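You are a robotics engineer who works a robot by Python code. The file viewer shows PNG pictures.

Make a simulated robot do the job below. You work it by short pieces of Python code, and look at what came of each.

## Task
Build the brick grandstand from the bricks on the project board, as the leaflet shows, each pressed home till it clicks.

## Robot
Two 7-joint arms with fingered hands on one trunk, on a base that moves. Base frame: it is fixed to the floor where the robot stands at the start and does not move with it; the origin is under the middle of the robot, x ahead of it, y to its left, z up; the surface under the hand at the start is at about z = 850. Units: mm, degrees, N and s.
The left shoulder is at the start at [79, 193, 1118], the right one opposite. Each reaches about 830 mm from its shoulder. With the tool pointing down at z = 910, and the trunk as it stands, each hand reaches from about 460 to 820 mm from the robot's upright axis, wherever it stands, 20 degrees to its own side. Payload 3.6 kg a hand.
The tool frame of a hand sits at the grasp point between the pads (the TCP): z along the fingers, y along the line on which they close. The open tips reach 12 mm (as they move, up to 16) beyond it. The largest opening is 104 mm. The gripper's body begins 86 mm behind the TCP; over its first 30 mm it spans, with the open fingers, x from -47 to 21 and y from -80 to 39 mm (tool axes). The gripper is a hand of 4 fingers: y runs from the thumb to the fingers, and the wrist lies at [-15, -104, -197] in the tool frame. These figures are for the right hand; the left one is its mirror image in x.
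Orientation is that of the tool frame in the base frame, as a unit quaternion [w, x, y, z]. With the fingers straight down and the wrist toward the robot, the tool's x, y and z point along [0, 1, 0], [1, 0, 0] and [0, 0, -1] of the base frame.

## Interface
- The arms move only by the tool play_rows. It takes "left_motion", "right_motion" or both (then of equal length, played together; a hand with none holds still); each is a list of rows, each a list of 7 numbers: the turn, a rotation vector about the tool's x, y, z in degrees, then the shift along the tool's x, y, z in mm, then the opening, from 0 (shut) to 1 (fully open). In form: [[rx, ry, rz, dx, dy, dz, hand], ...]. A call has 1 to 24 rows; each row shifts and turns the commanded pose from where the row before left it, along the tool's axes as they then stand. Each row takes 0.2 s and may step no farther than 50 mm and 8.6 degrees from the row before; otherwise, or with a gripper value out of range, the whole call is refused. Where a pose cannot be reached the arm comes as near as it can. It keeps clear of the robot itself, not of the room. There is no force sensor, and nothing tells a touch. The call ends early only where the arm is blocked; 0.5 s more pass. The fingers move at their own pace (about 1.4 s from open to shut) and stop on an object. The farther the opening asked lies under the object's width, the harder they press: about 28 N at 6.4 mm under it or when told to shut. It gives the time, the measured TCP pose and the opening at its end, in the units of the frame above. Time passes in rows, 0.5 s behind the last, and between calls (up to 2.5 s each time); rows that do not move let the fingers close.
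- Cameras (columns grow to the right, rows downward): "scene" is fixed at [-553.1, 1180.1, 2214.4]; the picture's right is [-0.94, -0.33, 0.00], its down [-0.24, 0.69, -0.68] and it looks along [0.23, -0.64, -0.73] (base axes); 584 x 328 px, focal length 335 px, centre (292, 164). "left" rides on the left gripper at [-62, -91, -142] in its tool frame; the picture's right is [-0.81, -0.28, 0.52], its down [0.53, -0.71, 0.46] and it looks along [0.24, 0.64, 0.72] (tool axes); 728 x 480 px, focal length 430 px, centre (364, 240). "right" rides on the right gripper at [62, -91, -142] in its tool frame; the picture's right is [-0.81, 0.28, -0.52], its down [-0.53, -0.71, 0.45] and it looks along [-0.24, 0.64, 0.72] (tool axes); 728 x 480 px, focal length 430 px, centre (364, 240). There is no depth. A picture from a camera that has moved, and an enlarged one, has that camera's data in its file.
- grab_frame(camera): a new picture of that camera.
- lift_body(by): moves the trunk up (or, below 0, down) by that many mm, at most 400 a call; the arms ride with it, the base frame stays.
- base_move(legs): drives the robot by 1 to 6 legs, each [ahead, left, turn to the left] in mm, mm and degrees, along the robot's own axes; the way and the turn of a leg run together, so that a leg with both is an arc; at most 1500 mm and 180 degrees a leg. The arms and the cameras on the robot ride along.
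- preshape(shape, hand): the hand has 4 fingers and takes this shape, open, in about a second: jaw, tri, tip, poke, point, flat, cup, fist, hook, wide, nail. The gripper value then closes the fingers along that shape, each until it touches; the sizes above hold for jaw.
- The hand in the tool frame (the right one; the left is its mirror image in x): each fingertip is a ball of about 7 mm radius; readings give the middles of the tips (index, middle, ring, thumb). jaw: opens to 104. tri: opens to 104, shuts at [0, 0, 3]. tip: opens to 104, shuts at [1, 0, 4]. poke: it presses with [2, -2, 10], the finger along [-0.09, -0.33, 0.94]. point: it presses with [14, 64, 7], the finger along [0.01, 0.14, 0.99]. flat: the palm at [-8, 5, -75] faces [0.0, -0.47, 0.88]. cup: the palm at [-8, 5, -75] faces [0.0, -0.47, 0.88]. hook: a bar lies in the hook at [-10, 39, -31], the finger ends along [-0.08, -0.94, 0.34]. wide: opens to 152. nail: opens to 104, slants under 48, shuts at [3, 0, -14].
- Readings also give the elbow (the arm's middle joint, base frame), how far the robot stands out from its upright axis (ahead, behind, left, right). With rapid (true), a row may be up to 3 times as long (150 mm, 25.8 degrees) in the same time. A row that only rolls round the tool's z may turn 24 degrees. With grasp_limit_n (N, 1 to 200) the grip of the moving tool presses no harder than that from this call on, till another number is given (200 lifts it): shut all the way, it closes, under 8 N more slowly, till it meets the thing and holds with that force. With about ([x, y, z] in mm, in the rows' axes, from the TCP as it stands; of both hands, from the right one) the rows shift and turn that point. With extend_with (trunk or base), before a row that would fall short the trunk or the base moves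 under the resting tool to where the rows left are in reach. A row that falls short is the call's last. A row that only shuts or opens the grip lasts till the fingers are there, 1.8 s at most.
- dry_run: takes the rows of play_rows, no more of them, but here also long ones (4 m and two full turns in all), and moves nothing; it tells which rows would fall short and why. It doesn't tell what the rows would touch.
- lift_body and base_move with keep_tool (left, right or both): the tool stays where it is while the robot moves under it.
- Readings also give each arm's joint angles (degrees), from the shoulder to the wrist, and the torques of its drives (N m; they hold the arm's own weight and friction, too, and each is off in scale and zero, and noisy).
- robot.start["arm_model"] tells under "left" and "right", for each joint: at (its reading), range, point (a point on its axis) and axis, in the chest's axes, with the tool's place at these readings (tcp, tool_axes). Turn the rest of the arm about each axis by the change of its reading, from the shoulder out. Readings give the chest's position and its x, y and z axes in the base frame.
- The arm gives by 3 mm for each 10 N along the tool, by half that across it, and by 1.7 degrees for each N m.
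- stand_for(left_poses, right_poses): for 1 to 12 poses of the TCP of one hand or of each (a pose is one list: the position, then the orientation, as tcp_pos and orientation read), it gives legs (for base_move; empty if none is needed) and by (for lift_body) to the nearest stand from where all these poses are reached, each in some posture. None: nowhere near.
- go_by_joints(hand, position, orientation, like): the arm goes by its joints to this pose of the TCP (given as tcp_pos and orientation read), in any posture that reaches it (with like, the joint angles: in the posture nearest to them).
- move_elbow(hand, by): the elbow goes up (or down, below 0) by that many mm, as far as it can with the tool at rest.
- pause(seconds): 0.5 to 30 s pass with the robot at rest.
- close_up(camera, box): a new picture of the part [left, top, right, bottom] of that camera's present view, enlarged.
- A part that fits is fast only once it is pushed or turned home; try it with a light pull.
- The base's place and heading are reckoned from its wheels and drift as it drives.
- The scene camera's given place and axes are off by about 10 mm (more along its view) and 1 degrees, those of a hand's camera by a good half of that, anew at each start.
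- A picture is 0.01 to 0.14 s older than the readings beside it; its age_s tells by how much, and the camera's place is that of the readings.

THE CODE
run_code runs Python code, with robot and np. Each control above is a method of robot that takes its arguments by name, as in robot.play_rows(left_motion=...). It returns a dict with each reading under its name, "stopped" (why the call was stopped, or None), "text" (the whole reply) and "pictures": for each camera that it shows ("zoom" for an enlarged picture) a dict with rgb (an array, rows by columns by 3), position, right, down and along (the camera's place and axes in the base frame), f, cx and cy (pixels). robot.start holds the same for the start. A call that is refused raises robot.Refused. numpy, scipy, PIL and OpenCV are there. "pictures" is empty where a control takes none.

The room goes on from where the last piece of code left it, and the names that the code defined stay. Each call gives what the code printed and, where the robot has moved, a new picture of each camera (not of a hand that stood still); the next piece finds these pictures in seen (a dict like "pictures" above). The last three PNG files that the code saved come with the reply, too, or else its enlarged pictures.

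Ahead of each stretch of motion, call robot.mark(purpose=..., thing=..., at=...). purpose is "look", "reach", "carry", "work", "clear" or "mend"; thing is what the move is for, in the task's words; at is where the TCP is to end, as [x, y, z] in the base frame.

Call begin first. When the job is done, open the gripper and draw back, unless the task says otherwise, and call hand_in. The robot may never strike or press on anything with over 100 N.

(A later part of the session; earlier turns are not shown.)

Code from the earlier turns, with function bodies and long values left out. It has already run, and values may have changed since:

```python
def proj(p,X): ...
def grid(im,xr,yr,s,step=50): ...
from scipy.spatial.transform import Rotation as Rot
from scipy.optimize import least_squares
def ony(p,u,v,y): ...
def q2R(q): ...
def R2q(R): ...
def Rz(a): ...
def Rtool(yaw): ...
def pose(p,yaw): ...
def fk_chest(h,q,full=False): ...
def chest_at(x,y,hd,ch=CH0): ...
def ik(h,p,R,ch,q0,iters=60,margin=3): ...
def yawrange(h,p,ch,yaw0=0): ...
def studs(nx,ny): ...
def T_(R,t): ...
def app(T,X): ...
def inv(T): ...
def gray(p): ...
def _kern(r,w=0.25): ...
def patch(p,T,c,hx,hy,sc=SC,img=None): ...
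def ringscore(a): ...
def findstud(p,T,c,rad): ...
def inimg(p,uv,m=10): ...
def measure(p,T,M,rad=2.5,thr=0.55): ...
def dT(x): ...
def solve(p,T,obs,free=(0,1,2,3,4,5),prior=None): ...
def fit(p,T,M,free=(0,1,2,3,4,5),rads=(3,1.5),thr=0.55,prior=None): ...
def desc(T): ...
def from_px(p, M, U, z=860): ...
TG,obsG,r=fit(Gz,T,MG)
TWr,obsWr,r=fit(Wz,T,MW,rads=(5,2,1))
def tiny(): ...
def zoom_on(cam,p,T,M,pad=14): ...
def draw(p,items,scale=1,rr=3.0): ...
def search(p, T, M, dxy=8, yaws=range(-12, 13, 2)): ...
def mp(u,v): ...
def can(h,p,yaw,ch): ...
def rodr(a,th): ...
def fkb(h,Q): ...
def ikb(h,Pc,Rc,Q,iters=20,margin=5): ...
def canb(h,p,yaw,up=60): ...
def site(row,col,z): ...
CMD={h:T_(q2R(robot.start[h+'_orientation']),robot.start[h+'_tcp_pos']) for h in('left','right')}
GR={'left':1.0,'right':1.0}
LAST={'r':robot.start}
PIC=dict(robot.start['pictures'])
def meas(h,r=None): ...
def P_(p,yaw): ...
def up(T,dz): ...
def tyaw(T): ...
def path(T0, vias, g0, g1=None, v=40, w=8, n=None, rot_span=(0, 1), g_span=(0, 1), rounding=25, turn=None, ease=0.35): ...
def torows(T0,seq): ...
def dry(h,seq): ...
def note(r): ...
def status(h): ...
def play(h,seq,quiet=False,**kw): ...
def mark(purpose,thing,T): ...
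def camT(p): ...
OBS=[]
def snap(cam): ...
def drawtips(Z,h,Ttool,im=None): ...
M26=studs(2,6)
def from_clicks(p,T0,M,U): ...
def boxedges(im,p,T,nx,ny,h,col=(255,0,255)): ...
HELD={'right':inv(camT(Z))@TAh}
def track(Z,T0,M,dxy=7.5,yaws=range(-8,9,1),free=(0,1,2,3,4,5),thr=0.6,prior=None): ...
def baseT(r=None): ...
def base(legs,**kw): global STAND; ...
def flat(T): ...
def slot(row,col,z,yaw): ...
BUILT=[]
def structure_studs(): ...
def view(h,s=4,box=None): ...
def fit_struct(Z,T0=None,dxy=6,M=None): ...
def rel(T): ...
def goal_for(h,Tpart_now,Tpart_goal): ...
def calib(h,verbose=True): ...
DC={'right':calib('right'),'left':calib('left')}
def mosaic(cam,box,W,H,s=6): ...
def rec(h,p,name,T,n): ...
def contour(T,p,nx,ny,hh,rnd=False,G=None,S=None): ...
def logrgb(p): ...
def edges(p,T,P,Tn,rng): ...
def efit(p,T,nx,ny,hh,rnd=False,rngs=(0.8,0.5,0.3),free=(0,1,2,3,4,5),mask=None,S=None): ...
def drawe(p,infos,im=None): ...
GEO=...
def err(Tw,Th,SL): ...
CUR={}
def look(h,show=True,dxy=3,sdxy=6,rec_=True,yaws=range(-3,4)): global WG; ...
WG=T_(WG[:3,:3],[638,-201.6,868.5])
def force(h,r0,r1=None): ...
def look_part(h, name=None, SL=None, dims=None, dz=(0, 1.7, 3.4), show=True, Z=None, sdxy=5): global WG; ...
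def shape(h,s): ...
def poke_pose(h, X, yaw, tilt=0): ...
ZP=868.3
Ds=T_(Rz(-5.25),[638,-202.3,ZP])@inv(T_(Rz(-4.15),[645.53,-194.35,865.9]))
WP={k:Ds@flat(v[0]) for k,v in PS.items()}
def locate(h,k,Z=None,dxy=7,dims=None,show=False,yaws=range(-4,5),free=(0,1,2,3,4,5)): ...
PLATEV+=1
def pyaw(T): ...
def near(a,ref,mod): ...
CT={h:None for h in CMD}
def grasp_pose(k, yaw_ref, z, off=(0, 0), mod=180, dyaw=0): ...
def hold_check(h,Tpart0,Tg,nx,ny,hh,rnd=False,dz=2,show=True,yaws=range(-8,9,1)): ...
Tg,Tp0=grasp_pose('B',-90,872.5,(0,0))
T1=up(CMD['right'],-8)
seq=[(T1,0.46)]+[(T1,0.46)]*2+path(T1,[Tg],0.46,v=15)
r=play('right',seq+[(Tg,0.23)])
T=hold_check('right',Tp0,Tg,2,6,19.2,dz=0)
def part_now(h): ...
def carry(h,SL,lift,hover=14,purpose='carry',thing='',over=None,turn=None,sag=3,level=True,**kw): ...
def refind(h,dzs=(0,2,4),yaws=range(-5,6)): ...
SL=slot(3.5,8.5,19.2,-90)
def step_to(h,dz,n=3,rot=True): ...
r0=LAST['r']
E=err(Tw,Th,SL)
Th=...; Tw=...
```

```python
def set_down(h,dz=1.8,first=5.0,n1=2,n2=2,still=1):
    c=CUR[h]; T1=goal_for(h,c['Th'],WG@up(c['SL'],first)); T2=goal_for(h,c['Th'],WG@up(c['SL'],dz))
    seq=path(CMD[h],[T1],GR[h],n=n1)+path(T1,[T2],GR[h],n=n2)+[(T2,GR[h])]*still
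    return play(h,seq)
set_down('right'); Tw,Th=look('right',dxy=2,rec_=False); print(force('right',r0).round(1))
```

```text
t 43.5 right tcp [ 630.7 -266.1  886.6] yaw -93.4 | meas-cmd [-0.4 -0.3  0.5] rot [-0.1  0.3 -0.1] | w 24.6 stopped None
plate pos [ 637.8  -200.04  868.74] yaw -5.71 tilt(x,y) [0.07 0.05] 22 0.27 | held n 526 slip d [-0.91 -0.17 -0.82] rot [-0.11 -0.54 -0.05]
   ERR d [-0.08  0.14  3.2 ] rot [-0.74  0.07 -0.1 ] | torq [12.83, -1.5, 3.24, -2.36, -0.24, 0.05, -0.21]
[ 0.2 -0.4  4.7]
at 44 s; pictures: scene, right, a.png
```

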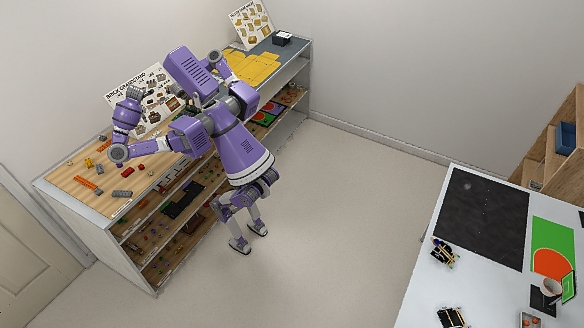

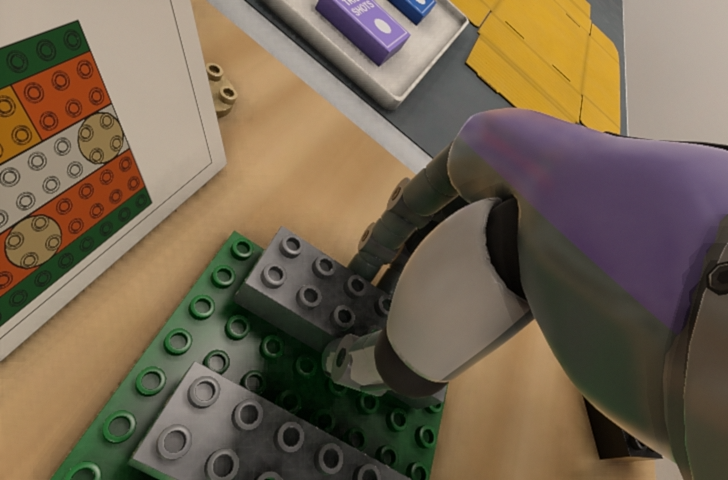

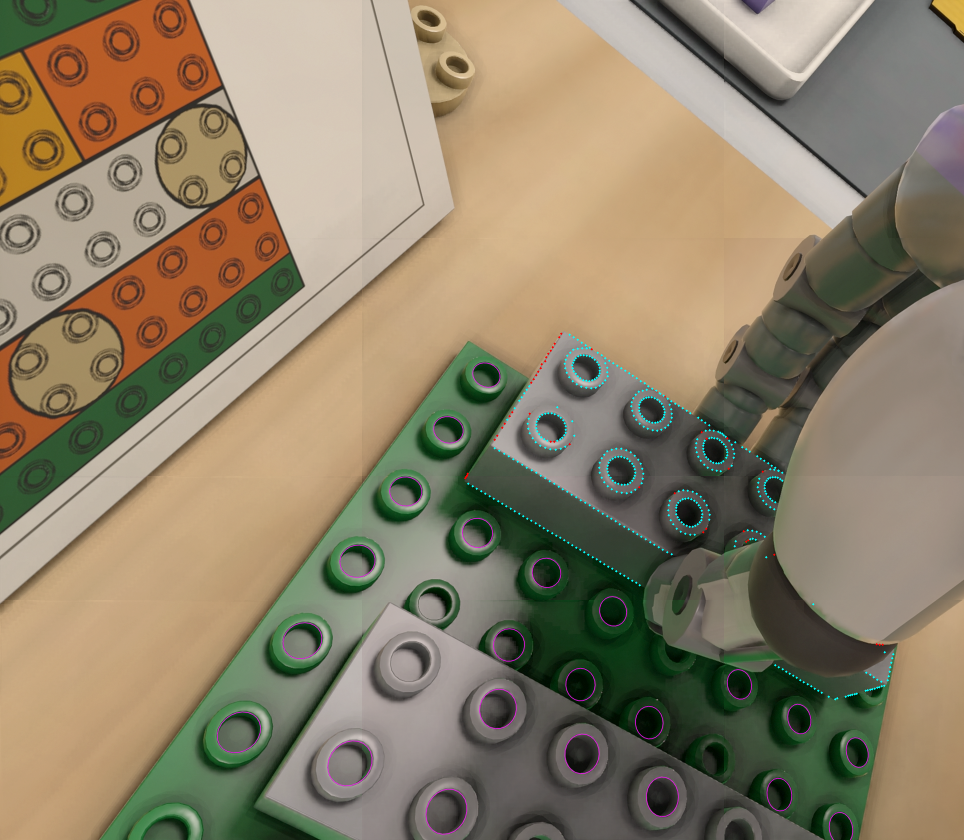

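```python
def release(h,g=0.42,rise=32,thing=''):
    T0=CMD[h]; Tu=up(T0,rise); mark('clear',thing,Tu)
    return play(h,[(T0,g)]+path(T0,[Tu],g,v=20),quiet=True)
def press_seq(h,T0,pts,yaw,depth=14,rise=30,hop=14):
    # pts: places on the part's top (plate frame, stud-top level)
    seq=[]; W=flat(WG); W[2,3]=ZP
    for i,X in enumerate(pts):
        Tp=poke_pose(h,app(W,X)+[0,0,2.85],yaw)
        Ta=up(Tp,7)
        if i==0: vias=[up(Tp,max(12,min(25,T0[2,3]-Tp[2,3])))[:3,3],Ta]
        else: vias=[np.r_[T0[:2,3],Tp[2,3]+hop+4],up(Tp,hop+4)[:3,3],Ta]
        seq+=path(T0,vias,1.0,v=22,rounding=10)
        d=depth[i] if np.ndim(depth) else depth
        n=int(np.ceil((d+7)/5.5))
        seq+=[(up(Tp,7-(d+7)*(k+1)/n),1.0) for k in range(n)]+[(up(Tp,-d),1.0)]
        T0=up(Tp,-d)
    return seq,T0
def press(h,pts,yaw,depth=14,rise=32,thing='',hop=14):
    r0=LAST['r']
    seq,T1=press_seq(h,CMD[h],pts,yaw,depth,hop=hop)
    d=depth[-1] if np.ndim(depth) else depth
    t=dry(h,seq)['text']
    if not t.startswith('every'): print(t); return None
    mark('work',thing,up(T1,d)); r=play(h,seq); print('F',force(h,r0).round(1),r[h+'_fingertips'][0])
    Tu=up(T1,d+rise); mark('clear',thing,Tu)
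    return play(h,path(T1,[Tu],1.0,v=22),quiet=True)
release('right',thing='grey 2x6 brick'); shape('right','poke')
press('right',[SL[:3,3]],-95.5,14,thing='grey 2x6 brick')
Tw,Th=look_part('right',dz=(0,1.5,2.8))
```

```text
poke 0.0 [[1.1, 7.1, 5.1], [-9.0, -4.0, -42.3], [-24.2, -7.0, -49.7], [9.6, -0.9, -39.2]] None
t 48.5 right tcp [ 628.8 -265.1  891.5] yaw -95.6 | meas-cmd [-0.2 -0.6 11.6] rot [-0.6 -0.5 -0.1] | w 0.0 stopped None
F [-4.7 -4.4 26. ] [2.2, -0.7, 2.9]
plate pos [ 636.98 -202.29  868.83] yaw -5.67 tilt(x,y) [0.06 0.01] 23 0.2 | part n 676  ERR d [-0.11 -0.13 -0.29] rot [-0.18  0.18 -0.14]
at 50 s; pictures: scene, right, a.png
```

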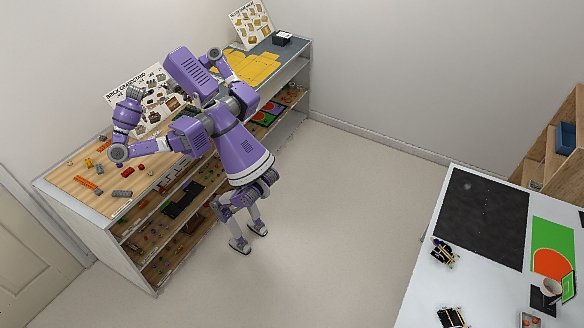

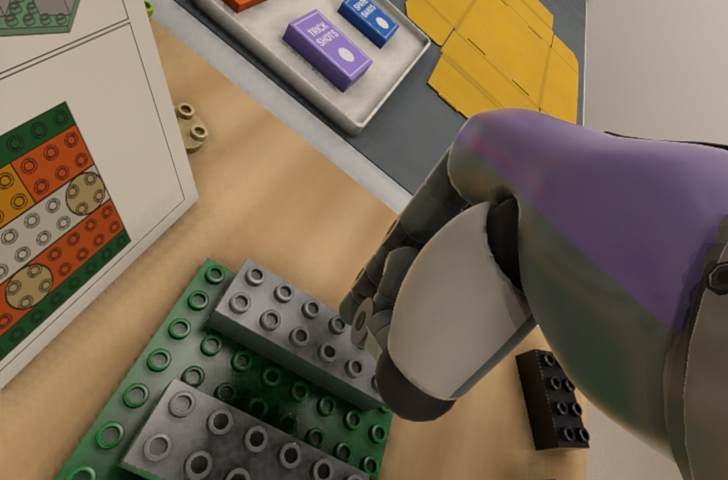

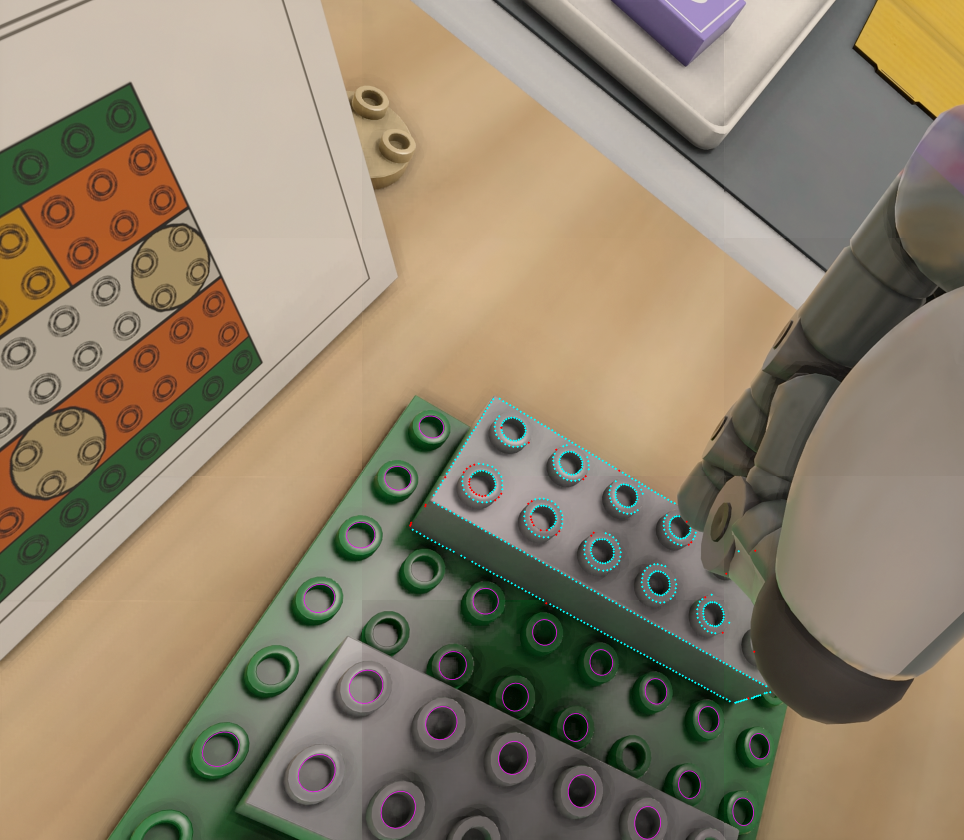

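```python
BUILT.append(('B',SL,2,6,19.2)); PLATEV+=1
W0=T_(Rz(-5.25),[638,-202.3,ZP])
KNOWN={(1,'W'):flat(W0@inv(TG)@TWr)}; KNOWN[(1,'W')][2,3]=ZP
print(desc(KNOWN[(1,'W')]))
def calib(h,verbose=True):
    O=[o for o in OBS if o[0]==h and o[5]>=12]
    keys=sorted({(o[1],o[3]) for o in O}); x0=[]
    for k in keys:
        o=[o for o in O if (o[1],o[3])==k][0]; T=o[2]@o[4]; x0+=[T[0,3],T[1,3],pyaw(T)]
    def res(x):
        D=T_(Rot.from_rotvec(np.radians(x[3:6])).as_matrix(),x[:3]); r=[x[:3]/[3.5,3.5,6],x[3:6]/0.5]
        for o in O:
            i=keys.index((o[1],o[3])); a=x[6+3*i:9+3*i]; T=o[2]@D@o[4]; z=x[-1]+(0 if o[3][0] in 'gWOT' else 12.8)
            E=Rot.from_matrix(T[:3,:3]@Rz(a[2]).T).as_rotvec()
            r+=[(T[:3,3]-[a[0],a[1],z])/(0.6+0.0015*np.linalg.norm(o[4][:3,3])),np.degrees(E)/0.12]
        if h=='left':
            r.append([(x[-1]-ZP)/1.0])
            for k,T in KNOWN.items():
                if k in keys: i=keys.index(k); a=x[6+3*i:9+3*i]; r.append([(a[0]-T[0,3])/1.3,(a[1]-T[1,3])/1.3,(a[2]-pyaw(T))/0.15])
        return np.concatenate(r)
    s=least_squares(res,np.r_[np.zeros(6),x0,ZP]); cov=np.linalg.inv(s.jac.T@s.jac)
    if verbose: print(h,'cam offset',s.x[:6].round(2),'+-',np.sqrt(np.diag(cov))[:6].round(2),'rms',np.sqrt((s.fun**2).mean()).round(2),'z',s.x[-1].round(1),'tool',(CT[h][:3,:3]@s.x[:3]).round(1))
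    return T_(Rot.from_rotvec(np.radians(s.x[3:6])).as_matrix(),s.x[:3])
calib('right'); DC['left']=calib('left')
WP['W']=KNOWN[(1,'W')].copy()
for k in ['W','O2','O1','E','Y','Pr','F']:
    try: T,e,_=locate('left',k,free=(0,1,2,5))
    except Exception as ex: print(k,ex)
print({k:(v[:2,3].round(0).tolist(),round(pyaw(v),1)) for k,v in WP.items()})
print(LAST['r']['right_elbow'],LAST['r']['right_joint angles']); tiny()
```

```text
pos [727.01  55.69 868.3 ] yaw -2.66 tilt(x,y) [ 0. -0.]
right cam offset [ 0.94  3.66 -3.7   0.05  0.1   0.22] +- [2.4  2.21 3.4  0.22 0.2  0.31] rms 0.45 z 867.6 tool [-1.8 -4.7 -1.5]
left cam offset [-2.72  1.75  0.29  0.27 -0.23  0.28] +- [1.6  1.62 1.52 0.12 0.11 0.14] rms 0.32 z 868.3 tool [ 3.2 -0.3 -0.4]
W pos [727.77  55.73 868.51] yaw -2.63 tilt(x,y) [0. 0.] studs 20 edges 1446 moved [0.8 0.  0.2]
O2 pos [945.45 165.03 867.98] yaw -9.19 tilt(x,y) [0. 0.] studs 12 edges 482 moved [ 2.9 -2.3 -0.3]
O1 pos [861.13 458.95 867.41] yaw 78.81 tilt(x,y) [0. 0.] studs 8 edges 292 moved [ 3.3 -1.8 -0.9]
E pos [848.06 358.82 880.61] yaw 47.83 tilt(x,y) [0. 0.] studs 8 edges 338 moved [ 2.7 -2.2 -0.5]
Y pos [937.9  343.22 877.53] yaw 54.51 tilt(x,y) [0. 0.] studs 3 edges 164 moved [ 6.2 -0.2 -3.6]
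Pr pos [765.78 301.13 878.81] yaw -4.03 tilt(x,y) [0. 0.] studs 3 edges 161 moved [ 3.2 -1.  -2.3]
F pos [846.89 197.86 878.73] yaw 98.33 tilt(x,y) [0. 0.] studs 2 edges 223 moved [ 3.9 -1.7 -2.4]
{'B': ([599.0, -356.0], np.float64(80.7)), 'C': ([619.0, 467.0], np.float64(106.7)), 'A': ([532.0, -130.0], np.float64(-20.1)), 'O1': ([858.0, 461.0], np.float64(78.8)), 'O2': ([943.0, 167.0], np.float64(-9.1)), 'D': ([451.0, -213.0], np.float64(35.0)), 'E': ([845.0, 361.0], np.float64(47.8)), 'F': ([843.0, 200.0], np.float64(98.6)), 'H': ([742.0, 494.0], np.float64(-12.6)), 'I': ([996.0, 153.0], np.float64(1.8)), 'K': ([445.0, -303.0], np.float64(15.5)), 'Y': ([932.0, 343.0], np.float64(54.5)), 'Rr': ([639.0, 279.0], np.float64(-13.7)), 'Gr': ([803.0, -410.0], np.float64(-25.8)), 'Pr': ([763.0, 302.0], np.float64(-3.9)), 'T1': ([569.0, 300.0], np.float64(-2.1)), 'T2': ([741.0, -357.0], np.float64(53.6)), 'T3': ([1038.0, 375.0], np.float64(48.9)), 'red': ([686.0, 333.0], np.float64(-11.8)), 'W': ([727.0, 56.0], np.float64(-2.7)), 'G': ([616.0, -75.0], np.float64(-38.7))}
[438.3, -353.1, 1223.0] [146.3, 25.9, -119.5, 105.0, -91.3, 99.8, -30.4]
at 50 s; pictures: _.png
```

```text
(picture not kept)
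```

```python
for k in ['C','O1','O2','E','F','H','I','Y','Rr','Pr','T1','T3','red']: WP[k][:2,3]+=[2.5,-2.0]
def play2(sl,sr,**kw):
    n=max(len(sl),len(sr)); sl=sl+[sl[-1]]*(n-len(sl)); sr=sr+[sr[-1]]*(n-len(sr))
    for i in range(0,n,24):
        a,b=sl[i:i+24],sr[i:i+24]
        r=robot.play_rows(left_motion=torows(CMD['left'],a),right_motion=torows(CMD['right'],b),**kw); note(r)
        CMD['left'],GR['left']=a[-1]; CMD['right'],GR['right']=b[-1]
        if r['stopped']: print(r['text']); break
    status('left'); status('right'); return r
def dry2(sl,sr):
    n=max(len(sl),len(sr)); sl=sl+[sl[-1]]*(n-len(sl)); sr=sr+[sr[-1]]*(n-len(sr))
    idx=np.unique(np.round(np.linspace(0,n-1,min(n,24))).astype(int))
    return robot.dry_run(left_motion=torows(CMD['left'],[sl[i] for i in idx]),right_motion=torows(CMD['right'],[sr[i] for i in idx]))['text']
Tg,Tp0=grasp_pose('C',-75,872.5,(-1,0))
sl=path(CMD['left'],[up(Tg,100)[:3,3],up(Tg,40)],1.0,0.5,v=45,rounding=60)
PARK_R=P_([590,-410,960],-55)
sr=path(CMD['right'],[PARK_R],1.0,v=30)
print(len(sl),len(sr),dry2(sl,sr)); tiny()
```

```text
11 7 every row is in reach
left fingertips at the last pose, as now bent (base frame): [[633.0, 409.0, 910.0], [650.0, 413.0, 909.0], [667.0, 417.0, 913.0], [606.0, 523.0, 911.0]]
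right fingertips at the last pose, as now bent (base frame): [[592.0, -409.0, 957.0], [581.0, -412.0, 1007.0], [566.0, -418.0, 1016.0], [594.0, -404.0, 1001.0]]
at 50 s; pictures: scene, _.png
```

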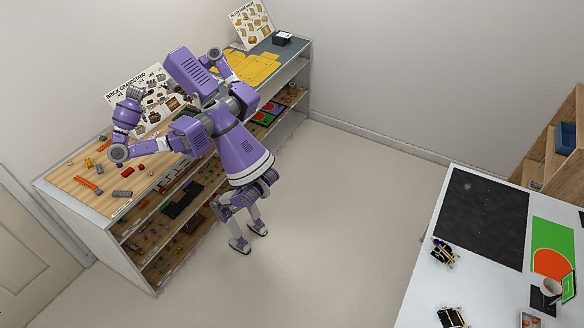

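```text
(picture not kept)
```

```python
mark('reach','grey 2x6 brick',Tg)
r=play2(sl+[sl[-1]],sr)
T,e,Zc=locate('left','C',show=True)
```

```text
t 52.4 left tcp [623.5 467.8 913. ] yaw -73.3 | meas-cmd [0.7 3.  0.5] rot [-0.4  0.2  0. ] | w 50.7 stopped None
t 52.4 right tcp [ 589.6 -408.4  960.3] yaw -55.1 | meas-cmd [-0.4  1.6  0.3] rot [ 0.   0.3 -0.1] | w 0.0 stopped None
C pos [619.85 464.07 880.98] yaw 106.47 tilt(x,y) [-0.03 -0.1 ] studs 9 edges 657 moved [-2.  -0.4 -0.1]
at 52 s; pictures: scene, right, left, b.png
```

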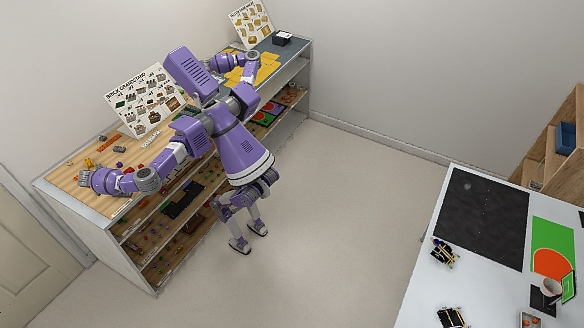

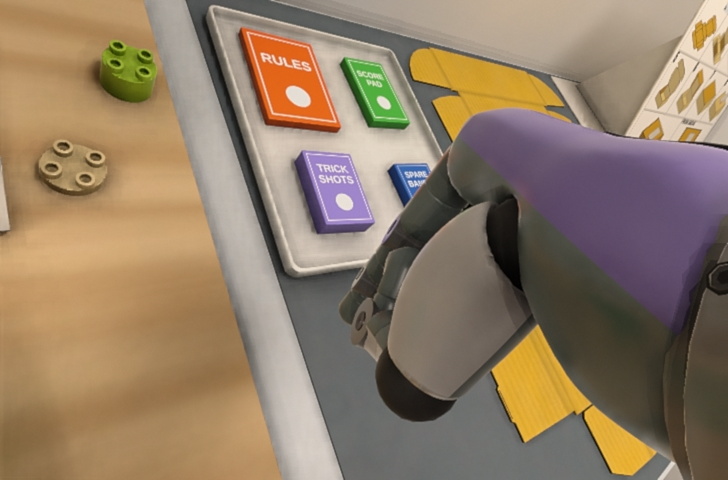

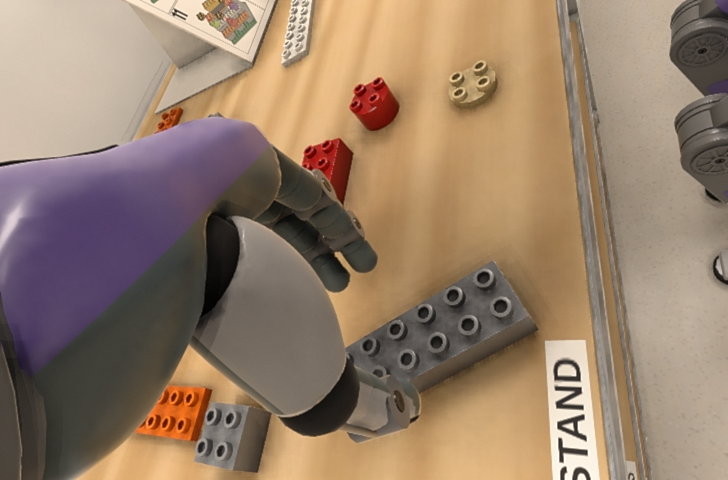

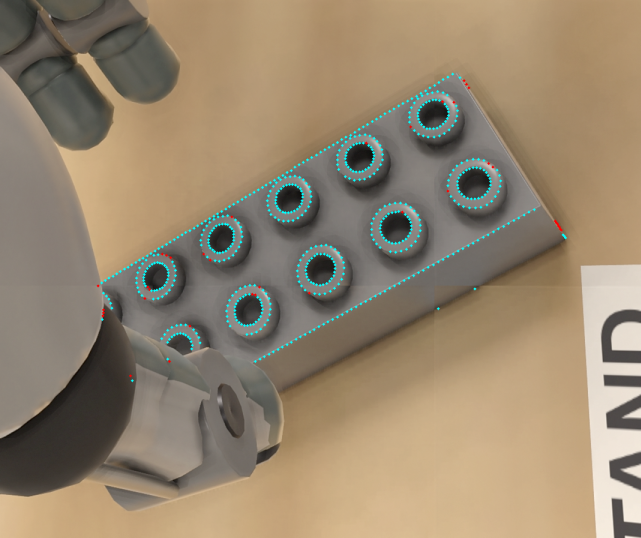

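```python
WP['C']=flat(T)
for h,k in [('left','H'),('left','Rr'),('left','T1'),('right','Gr'),('right','T2')]:
    T,e,_=locate(h,k,free=(0,1,2,5),yaws=range(-8,9))
    if e['n']>200: WP[k]=flat(T)
Tg,Tp0=grasp_pose('C',-75,872.5,(-1,0))
mark('reach','grey 2x6 brick',Tg)
r=play('left',path(CMD['left'],[Tg],GR['left'],0.46,v=18)+[(Tg,0.23)])
T=hold_check('left',Tp0,Tg,2,6,19.2,dz=2)
```

```text
H pos [742.86 491.39 881.5 ] yaw -12.23 tilt(x,y) [0. 0.] studs 4 edges 335 moved [-1.8 -0.7  0.4]
Rr pos [640.21 273.05 878.62] yaw -13.66 tilt(x,y) [0. 0.] studs 4 edges 218 moved [-0.9 -3.5 -2.5]
T1 pos [569.32 297.47 867.88] yaw -2.34 tilt(x,y) [0. 0.] studs 4 edges 243 moved [-2.3 -0.1 -0.4]
Gr pos [ 803.88 -409.28  879.69] yaw -25.77 tilt(x,y) [0. 0.] studs 4 edges 220 moved [ 1.4  0.6 -1.4]
T2 pos [ 741.18 -355.93  868.06] yaw 52.59 tilt(x,y) [0. 0.] studs 4 edges 269 moved [-0.   1.3 -0.2]
t 55.0 left tcp [621.3 463.9 874.7] yaw -73.3 | meas-cmd [ 0.5 -0.5  2.2] rot [-0.4  0.1  0.2] | w 22.2 stopped None
held n 558 in tool [-4.9  1.1 -5.4] rot [ 0.7  0.2 -3.3] [[-6.6, 19.3, 2.7], [11.1, 17.9, 4.0], [26.0, 18.4, -0.5], [-1.8, -17.5, 2.3]]
at 55 s; pictures: scene, left, a.png
```

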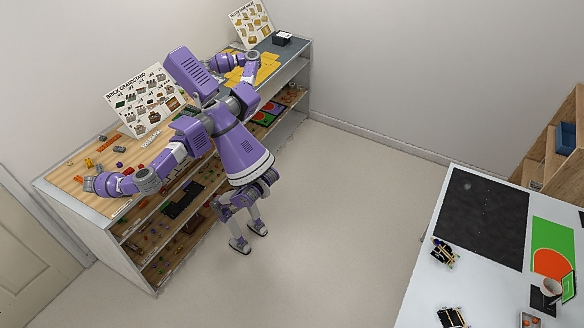

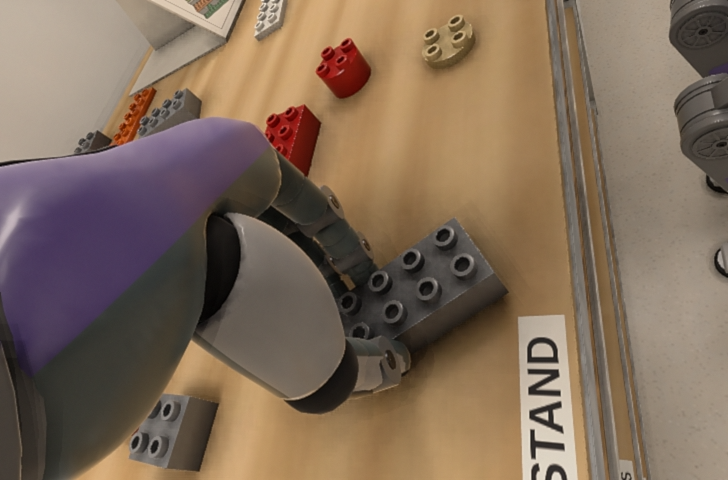

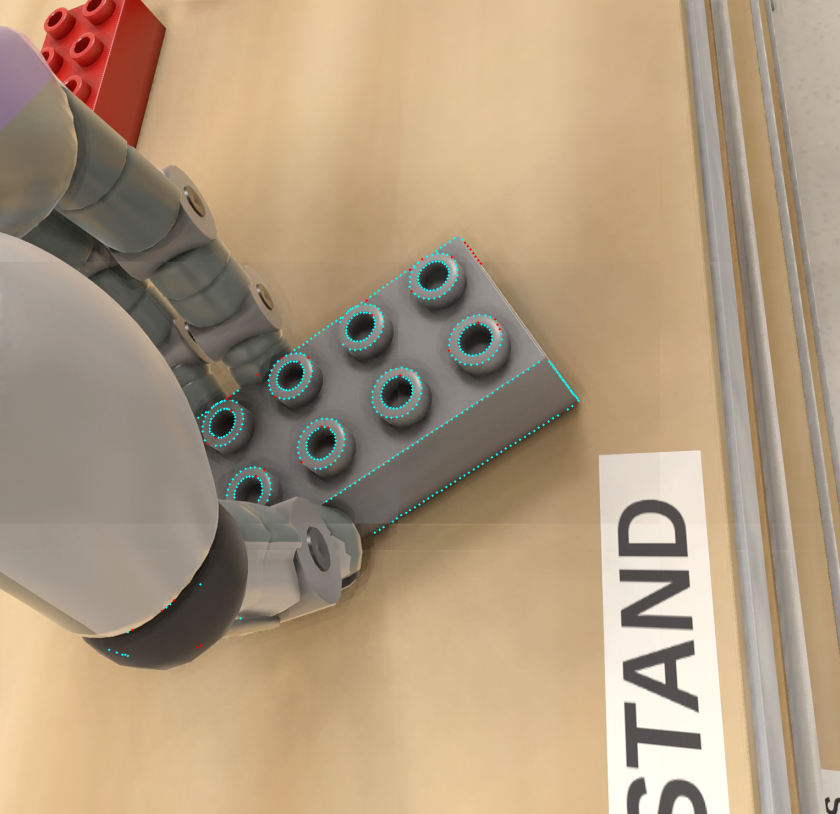

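```python
def carry(h,SL,lift,hover=11,purpose='carry',thing='',over=None,turn=None,sag=2.5,level=True,still=2,via=None,**kw):
    Tn=part_now(h); Tp=goal_for(h,Tn,flat(WG)@SL)
    if level: Tp=P_(Tp[:3,3],tyaw(Tp))
    Tv=up(Tp,hover+sag); zc=max(CMD[h][2,3]+lift,Tv[2,3]+(over or 18))
    a=CMD[h][:3,3].copy(); a[2]=zc; b=Tv[:3,3].copy(); b[2]=zc
    kw.setdefault('rot_span',(0.12,0.85))
    seq=path(CMD[h],[a]+([np.r_[via,zc]] if via is not None else [])+[b,Tv],GR[h],turn=turn,**kw)
    seq=seq[:-1]+path(seq[-2][0],[Tv],GR[h],n=2)+[seq[-1]]*still
    t=dry(h,seq)['text']
    if not t.startswith('every'): print(t); return None
    mark(purpose,thing,Tp); return play(h,seq)
SL=slot(3.5,0.5,19.2,-90); CUR['left']=dict(name='C',nx=2,ny=6,h=19.2,SL=SL)
if carry('left',SL,55,thing='grey 2x6 brick',v=48,rounding=40):
    refind('left'); Tw,Th=look('left',dxy=0); r0=LAST['r']
```

```text
t 59.1 left tcp [ 646.  -136.3  898.8] yaw -98.9 | meas-cmd [-2.3  2.1  2.7] rot [-0.  -0.1  0. ] | w 19.1 stopped None
refind n 575 d [-2.32  0.95 -1.98] rot [ 1.92 -0.69 -1.27] in tool [-4.1 -1.3 -3.5]
plate pos [ 638.69 -204.25  867.82] yaw -5.68 tilt(x,y) [ 0.09 -0.05] 30 0.07 | held n 580 slip d [ 0.01  0.   -0.01] rot [ 0.   -0.01  0.  ]
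   ERR d [-0.75  3.98 14.99] rot [ 0.   -2.19 -1.37] | torq [14.46, -0.2, 6.82, 0.86, 0.17, 0.77, -0.04]
at 59 s; pictures: scene, left, a.png
```

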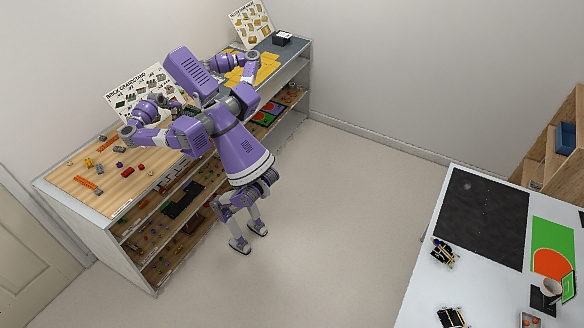

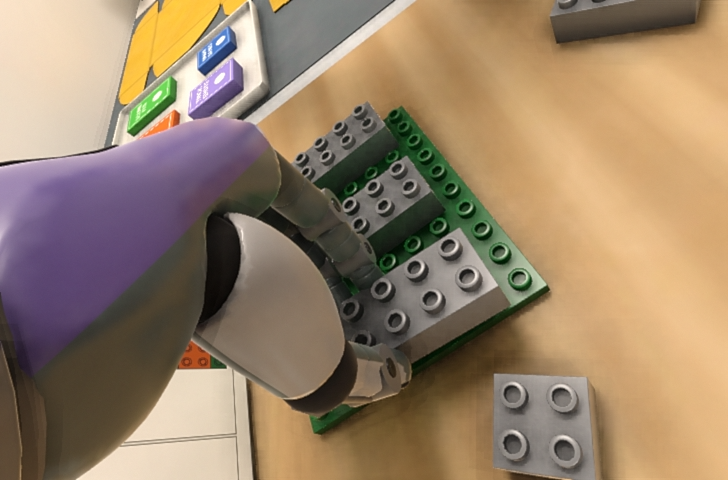

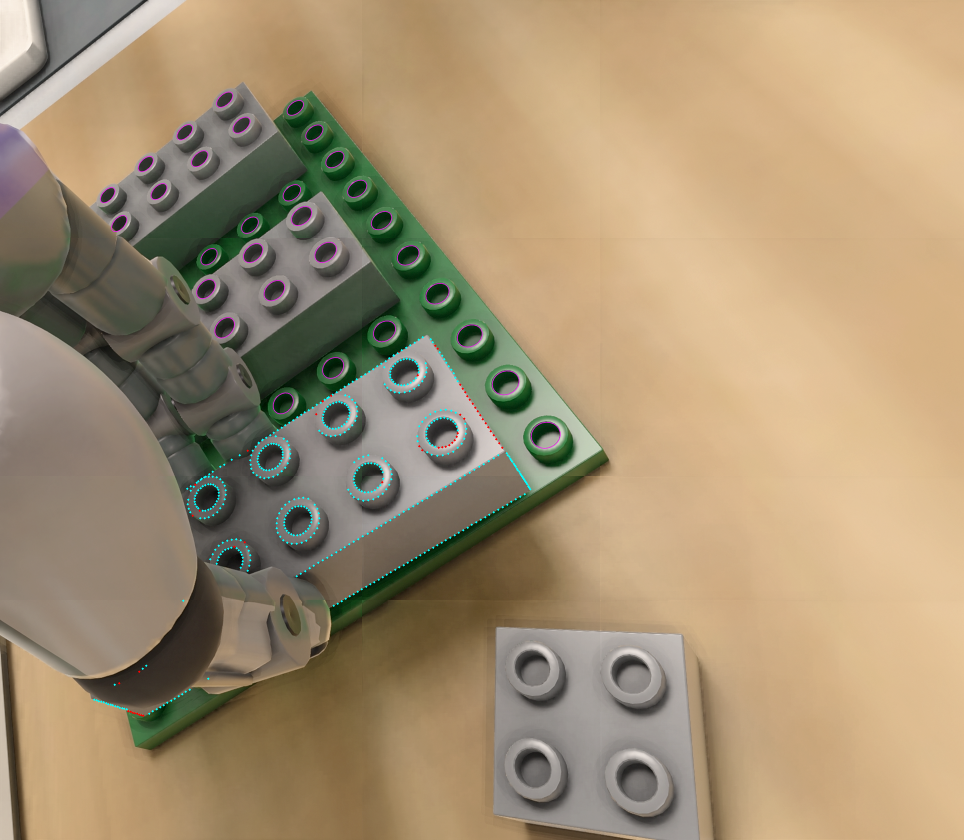

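```python
print(LAST['r']['chest position'],LAST['r']['left_joint angles'])
r=robot.pause(seconds=1.0); note(r); status('left'); print(r['chest position'],r['left_joint angles'])
Tw,Th=look('left',dxy=0,show=False)
```

```text
[253.6, 25.8, 1126.3] [111.7, 31.3, -80.7, 102.0, 90.4, -59.5, -13.3]
t 60.1 left tcp [ 646.  -136.3  898.5] yaw -98.9 | meas-cmd [-2.3  2.1  2.4] rot [-0.  -0.1  0. ] | w 19.1 stopped None
[253.7, 25.8, 1126.3] [111.7, 31.3, -80.8, 102.0, 90.4, -59.5, -13.4]
plate pos [ 638.75 -204.24  867.92] yaw -5.68 tilt(x,y) [ 0.1  -0.05] 30 0.08 | held n 575 slip d [-0. -0.  0.] rot [-0. -0. -0.]
   ERR d [-0.75  3.95 14.68] rot [-0.01 -2.18 -1.36] | torq [15.22, -0.29, 7.01, 0.87, 0.24, 0.67, -0.01]
at 60 s; pictures: scene, _.png
```

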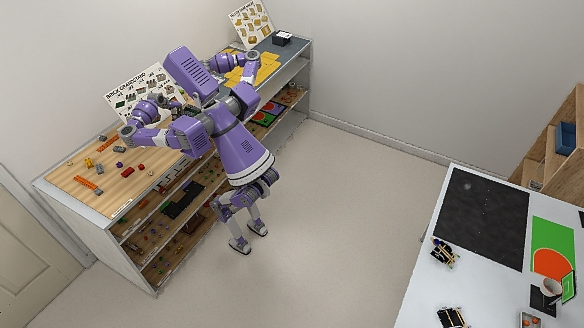

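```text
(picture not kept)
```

```python
def armerr(h):
    a=meas(h)[:3,3]; b=(camT(PIC[h])@inv(CT[h]))[:3,3]; return (a+b)/2-CMD[h][:3,3]
def step_to(h,dz,n=3,comp=True):
    c=CUR[h]; Tp=goal_for(h,c['Th'],WG@up(c['SL'],dz)); e=armerr(h)
    k=np.clip((np.linalg.norm(e)-1.0)/2.0,0,0.85) if comp else 0
    print('arm err',e.round(1),'k',round(k,2)); Tp[:3,3]+=k*e
    return play(h,path(CMD[h],[Tp],GR[h],n=n))
step_to('left',5.8); Tw,Th=look('left',dxy=0,show=False); r0=LAST['r']
```

```text
arm err [-1.   1.   2.4] k 0.85
t 61.0 left tcp [ 647.  -140.9  889.9] yaw -97.8 | meas-cmd [-0.6  0.5  0.8] rot [-0.3 -0.1 -0.2] | w 19.1 stopped None
plate pos [ 639.85 -204.22  868.45] yaw -5.55 tilt(x,y) [ 0.06 -0.03] 30 0.07 | held n 591 slip d [-0.08 -0.02  0.11] rot [ 0.16 -0.01  0.09]
   ERR d [0.51 0.01 6.29] rot [-0.18 -0.21 -0.1 ] | torq [15.1, -0.5, 7.0, 1.05, 0.18, 0.74, 0.01]
at 61 s; pictures: scene, left, _.png
```

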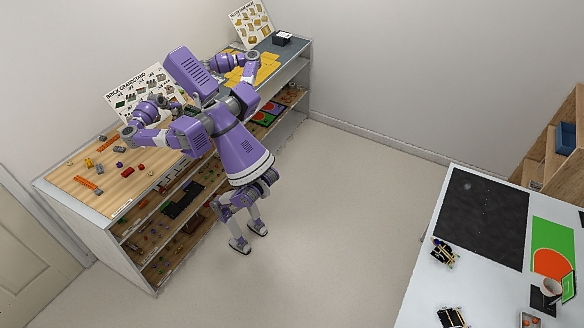

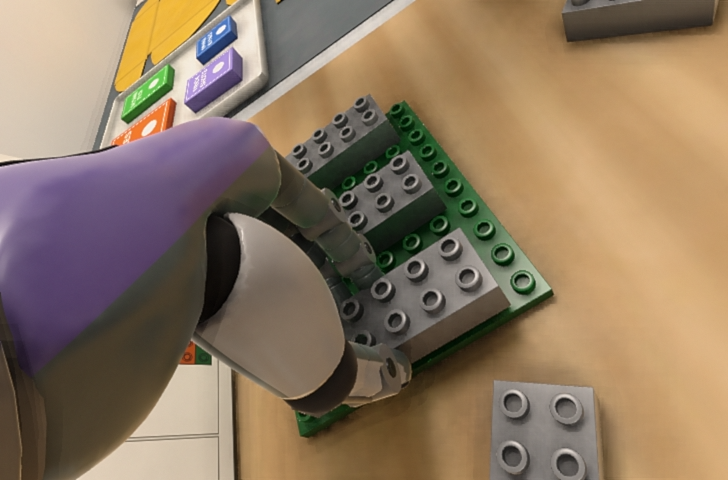

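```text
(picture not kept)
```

```python
set_down('left',n1=1,still=0); Tw,Th=look('left',dxy=2,rec_=False,show=False); print(force('left',r0).round(1))
E=err(Tw,Th,SL)
def seated_loose(E): return np.abs(E[:2,3]).max()<0.9 and E[2,3]<3.7
if seated_loose(E):
    calib('left')
    release('left',thing='grey 2x6 brick'); shape('left','poke')
    look_part('left',dz=(2.8,),show=False)
    press('left',[SL[:3,3]],-95.5,14,thing='grey 2x6 brick')
    Tw,Th=look_part('left',dz=(0,1.5,2.8))
```

```text
t 62.1 left tcp [ 646.7 -139.8  886.3] yaw -97.2 | meas-cmd [-0.4  1.6  1.7] rot [-0.  -0.2  0.3] | w 24.6 stopped None
plate pos [ 638.62 -204.26  869.36] yaw -5.58 tilt(x,y) [0.05 0.09] 30 0.1 | held n 581 slip d [-0.16 -1.13  0.07] rot [ 0.01 -0.56  0.53]
   ERR d [-0.68  0.9   3.92] rot [-0.38 -0.11  0.94] | torq [13.32, 0.22, 5.28, 0.84, 0.13, 0.28, -0.08]
[ 0.2 -0.6  3.9]
at 62 s; pictures: scene, left, _.png
```

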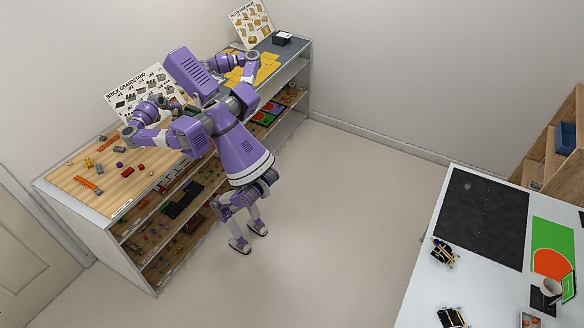

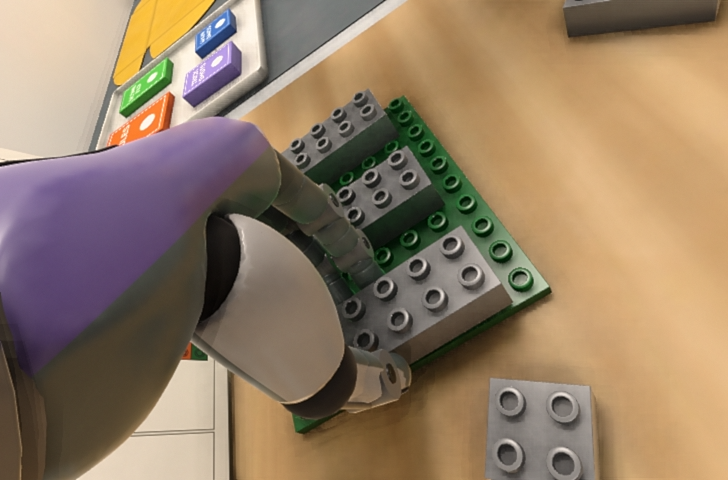

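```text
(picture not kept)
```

```python
def reseat(h,over=1.5,dz=1.8):
    c=CUR[h]; T1=up(goal_for(h,c['Th'],WG@up(c['SL'],4.4)),over); T2=up(goal_for(h,c['Th'],WG@up(c['SL'],dz)),over)
    mark('mend',c.get('thing','brick'),T2)
    return play(h,[(T1,GR[h]),(T1,GR[h])]+path(T1,[T2],GR[h],n=2))
CUR['left']['thing']='grey 2x6 brick'
reseat('left'); Tw,Th=look('left',dxy=2,rec_=False); print(force('left',r0).round(1),LAST['r']['left_fingertips'])
```

```text
t 63.4 left tcp [ 647.4 -141.7  888.6] yaw -98.4 | meas-cmd [-0.3  0.6  4.7] rot [-0.1 -0.2  0. ] | w 24.3 stopped None
plate pos [ 638.59 -208.81  868.36] yaw -5.89 tilt(x,y) [-0.01  0.05] 30 0.07 | held n 549 slip d [ 2.36  0.85 -2.95] rot [-0.02 -1.32 -0.09]
   ERR d [0.07 0.39 2.84] rot [-1.51  0.07  0.04] | torq [11.74, 0.61, 3.57, 0.61, -0.04, -0.47, -0.11]
[ 0.5 -2.5  7.4] [[-6.0, 18.3, 4.1], [10.7, 18.7, 4.4], [28.2, 20.9, -0.8], [-1.3, -17.8, 2.5]]
at 64 s; pictures: scene, left, a.png
```

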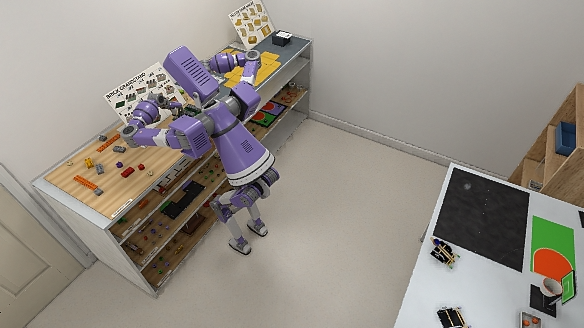

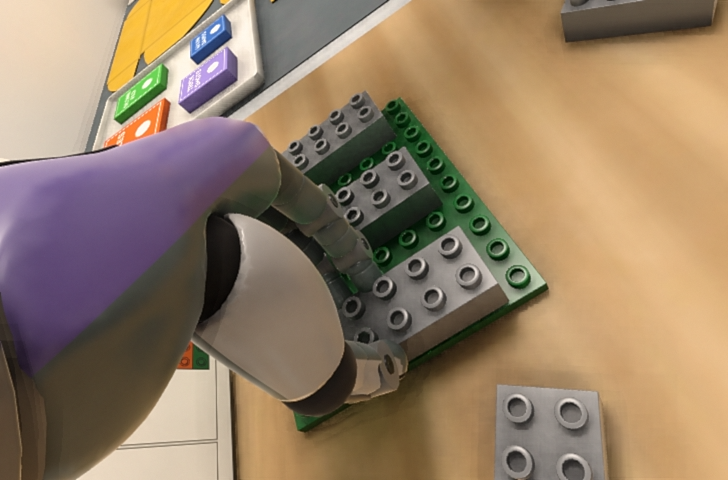

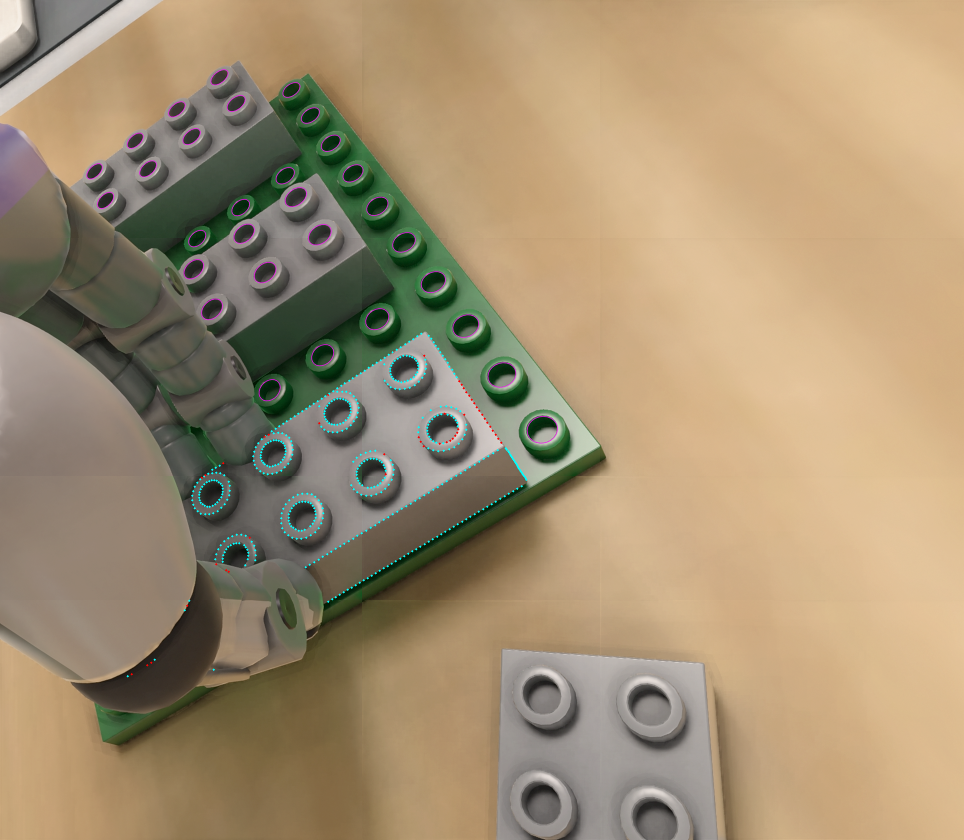

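```python
PLATEV+=1
calib('left')
release('left',thing='grey 2x6 brick'); shape('left','poke')
look_part('left',dz=(2.8,),show=False)
press('left',[SL[:3,3]],-95.7,14,thing='grey 2x6 brick')
Tw,Th=look_part('left',dz=(0,1.5,2.8))
```

```text
left cam offset [-2.49  1.72  0.11  0.27 -0.28  0.31] +- [1.53 1.53 1.4  0.1  0.09 0.13] rms 0.35 z 868.2 tool [ 3.  -0.5 -0.4]
poke 0.1 [[-0.9, 6.6, 5.3], [9.0, -4.0, -40.8], [25.6, -7.6, -51.9], [-10.1, 0.1, -38.6]] None
plate pos [ 638.18 -208.33  868.46] yaw -5.96 tilt(x,y) [-0.03 -0.03] 31 0.05 | part n 162  ERR d [0.23 1.57 6.67] rot [ 2.65  0.76 -0.37]
t 68.8 left tcp [ 645.1 -147.9  891.9] yaw -95.7 | meas-cmd [-1.9 -2.  12. ] rot [-1.  -0.1 -0. ] | w 0.1 stopped None
F [-0.3 -3.9 19.7] [-2.7, -1.6, 1.7]
plate pos [ 638.98 -208.99  869.37] yaw -6.09 tilt(x,y) [-0.06 -0.06] 37 0.06 | part n 733  ERR d [ 0.11 -0.21 -0.37] rot [-0.28 -0.35  0.13]
at 70 s; pictures: scene, left, _.png, a.png
```

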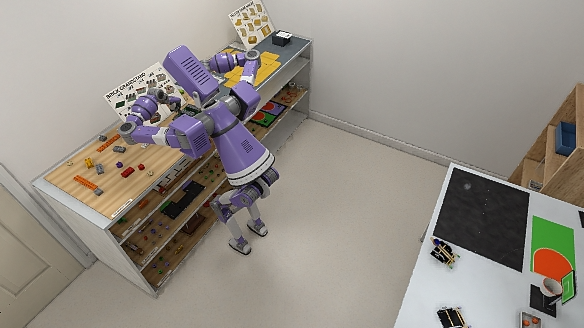

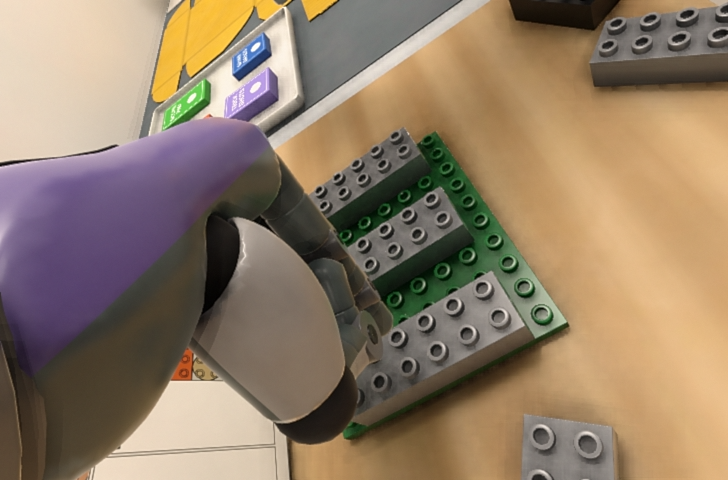

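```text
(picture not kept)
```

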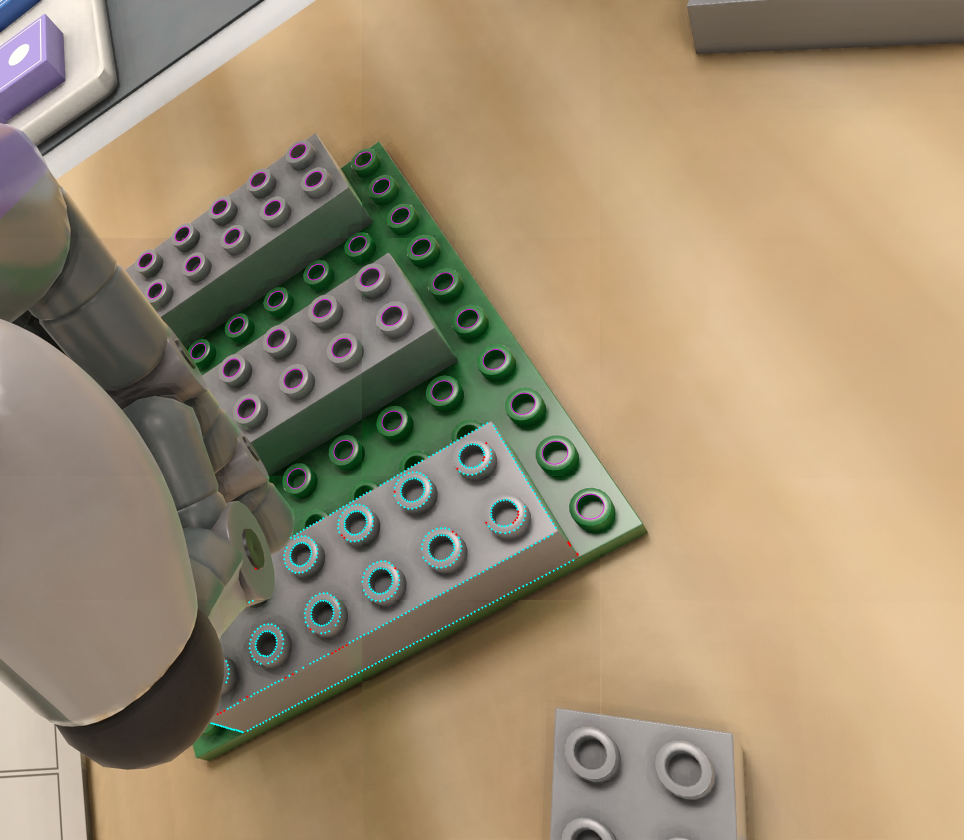

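```python
BUILT.append(('C',SL,2,6,19.2)); PLATEV+=1
Z=CUR['left']['Z']; Tw,o,rr=fit_struct(Z); print(len(o),rr.max())
Tb=Tw@SL
for it in range(2):
    P,Tn,K=contour(Tb,Z,2,6,19.2); U,n,ok,k=edges(Z,Tb,P,Tn,0.45)
    def f(x):
        Pn=contour(Tb,Z,2,6,19.2,G=dict(ri=x[0],ro=x[1],gap=x[2],sh=x[3]))[0]
        return (((proj(Z,app(Tb,Pn))-U)*n).sum(1)/k)[ok] if len(Pn)==len(P) else np.ones(ok.sum())
    s=least_squares(f,[GEO[q] for q in('ri','ro','gap','sh')],loss='cauchy',f_scale=0.05); print(s.x.round(3),[ (kk,np.median(s.fun[K[ok]==kk]).round(3),s.fun[K[ok]==kk].std().round(3)) for kk in range(5) if (K[ok]==kk).any()])
T1,o2,r2=fit(Z,Tb,M26,rads=(1,)); print('studs only',rel(err(Tw,T1,SL)),len(o2))
T2,e=efit(Z,Tb,2,6,19.2,rngs=(0.45,0.3)); print('edges',rel(err(Tw,T2,SL)),e['n'])
from scipy.spatial import ConvexHull
LF=app(Ds,[[802,98,855],[957,68,1110],[724,-309,855],[870,-338,1119],[985,72,855],[900,-338,855]])
def hullpts(V):
    hl=ConvexHull(V); out=[]
    for s in hl.simplices:
        a,b,c=V[s]
        for i in np.linspace(0,1,45):
            for j in np.linspace(0,1-i,max(2,int(45*(1-i)))): out.append(a+(b-a)*i+(c-a)*j)
    return np.array(out)
from scipy.spatial import cKDTree
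LFT=cKDTree(hullpts(LF))
SPH=np.array([[-11,25,-12,26],[-11,30,-45,34],[-12,-10,-90,45],[0,-45,-45,25],[0,-25,-8,15],[62,-91,-142,32],[-15,-104,-197,65],[-15,-55,-140,50]],float)
def clearance(h,seq):
    S=SPH.copy()
    if h=='left': S[:,0]*=-1
    dl=dw=1e9
    for T,g in seq:
        X=app(T,S[:,:3]); dl=min(dl,(LFT.query(X)[0]-S[:,3]).min())
        dw=min(dw,(((1022+0.197*X[:,1])-X[:,0])*0.981-S[:,3]).min())
    return 'leaflet %.0f wall %.0f'%(dl,dw)
print(LF.round(0)); tiny()
```

```text
46 0.0637712697293488
[2.925 4.588 0.322 3.952] [(0, np.float64(0.0), np.float64(0.045)), (1, np.float64(0.0), np.float64(0.062)), (2, np.float64(-0.046), np.float64(0.1)), (3, np.float64(0.029), np.float64(0.009)), (4, np.float64(0.068), np.float64(0.149))]
[2.925 4.588 0.322 3.952] [(0, np.float64(0.0), np.float64(0.045)), (1, np.float64(0.0), np.float64(0.062)), (2, np.float64(-0.046), np.float64(0.1)), (3, np.float64(0.029), np.float64(0.009)), (4, np.float64(0.068), np.float64(0.149))]
studs only d [-0.   -0.03 -0.02] rot [ 0.   -0.04 -0.01] 9
edges d [ 0.12 -0.18 -0.34] rot [-0.28 -0.32  0.12] 733
[[ 800.   87.  857.]
 [ 954.   54. 1112.]
 [ 714. -318.  857.]
 [ 860. -350. 1121.]
 [ 983.   57.  857.]
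 [ 890. -351.  857.]]
at 70 s; pictures: _.png
```

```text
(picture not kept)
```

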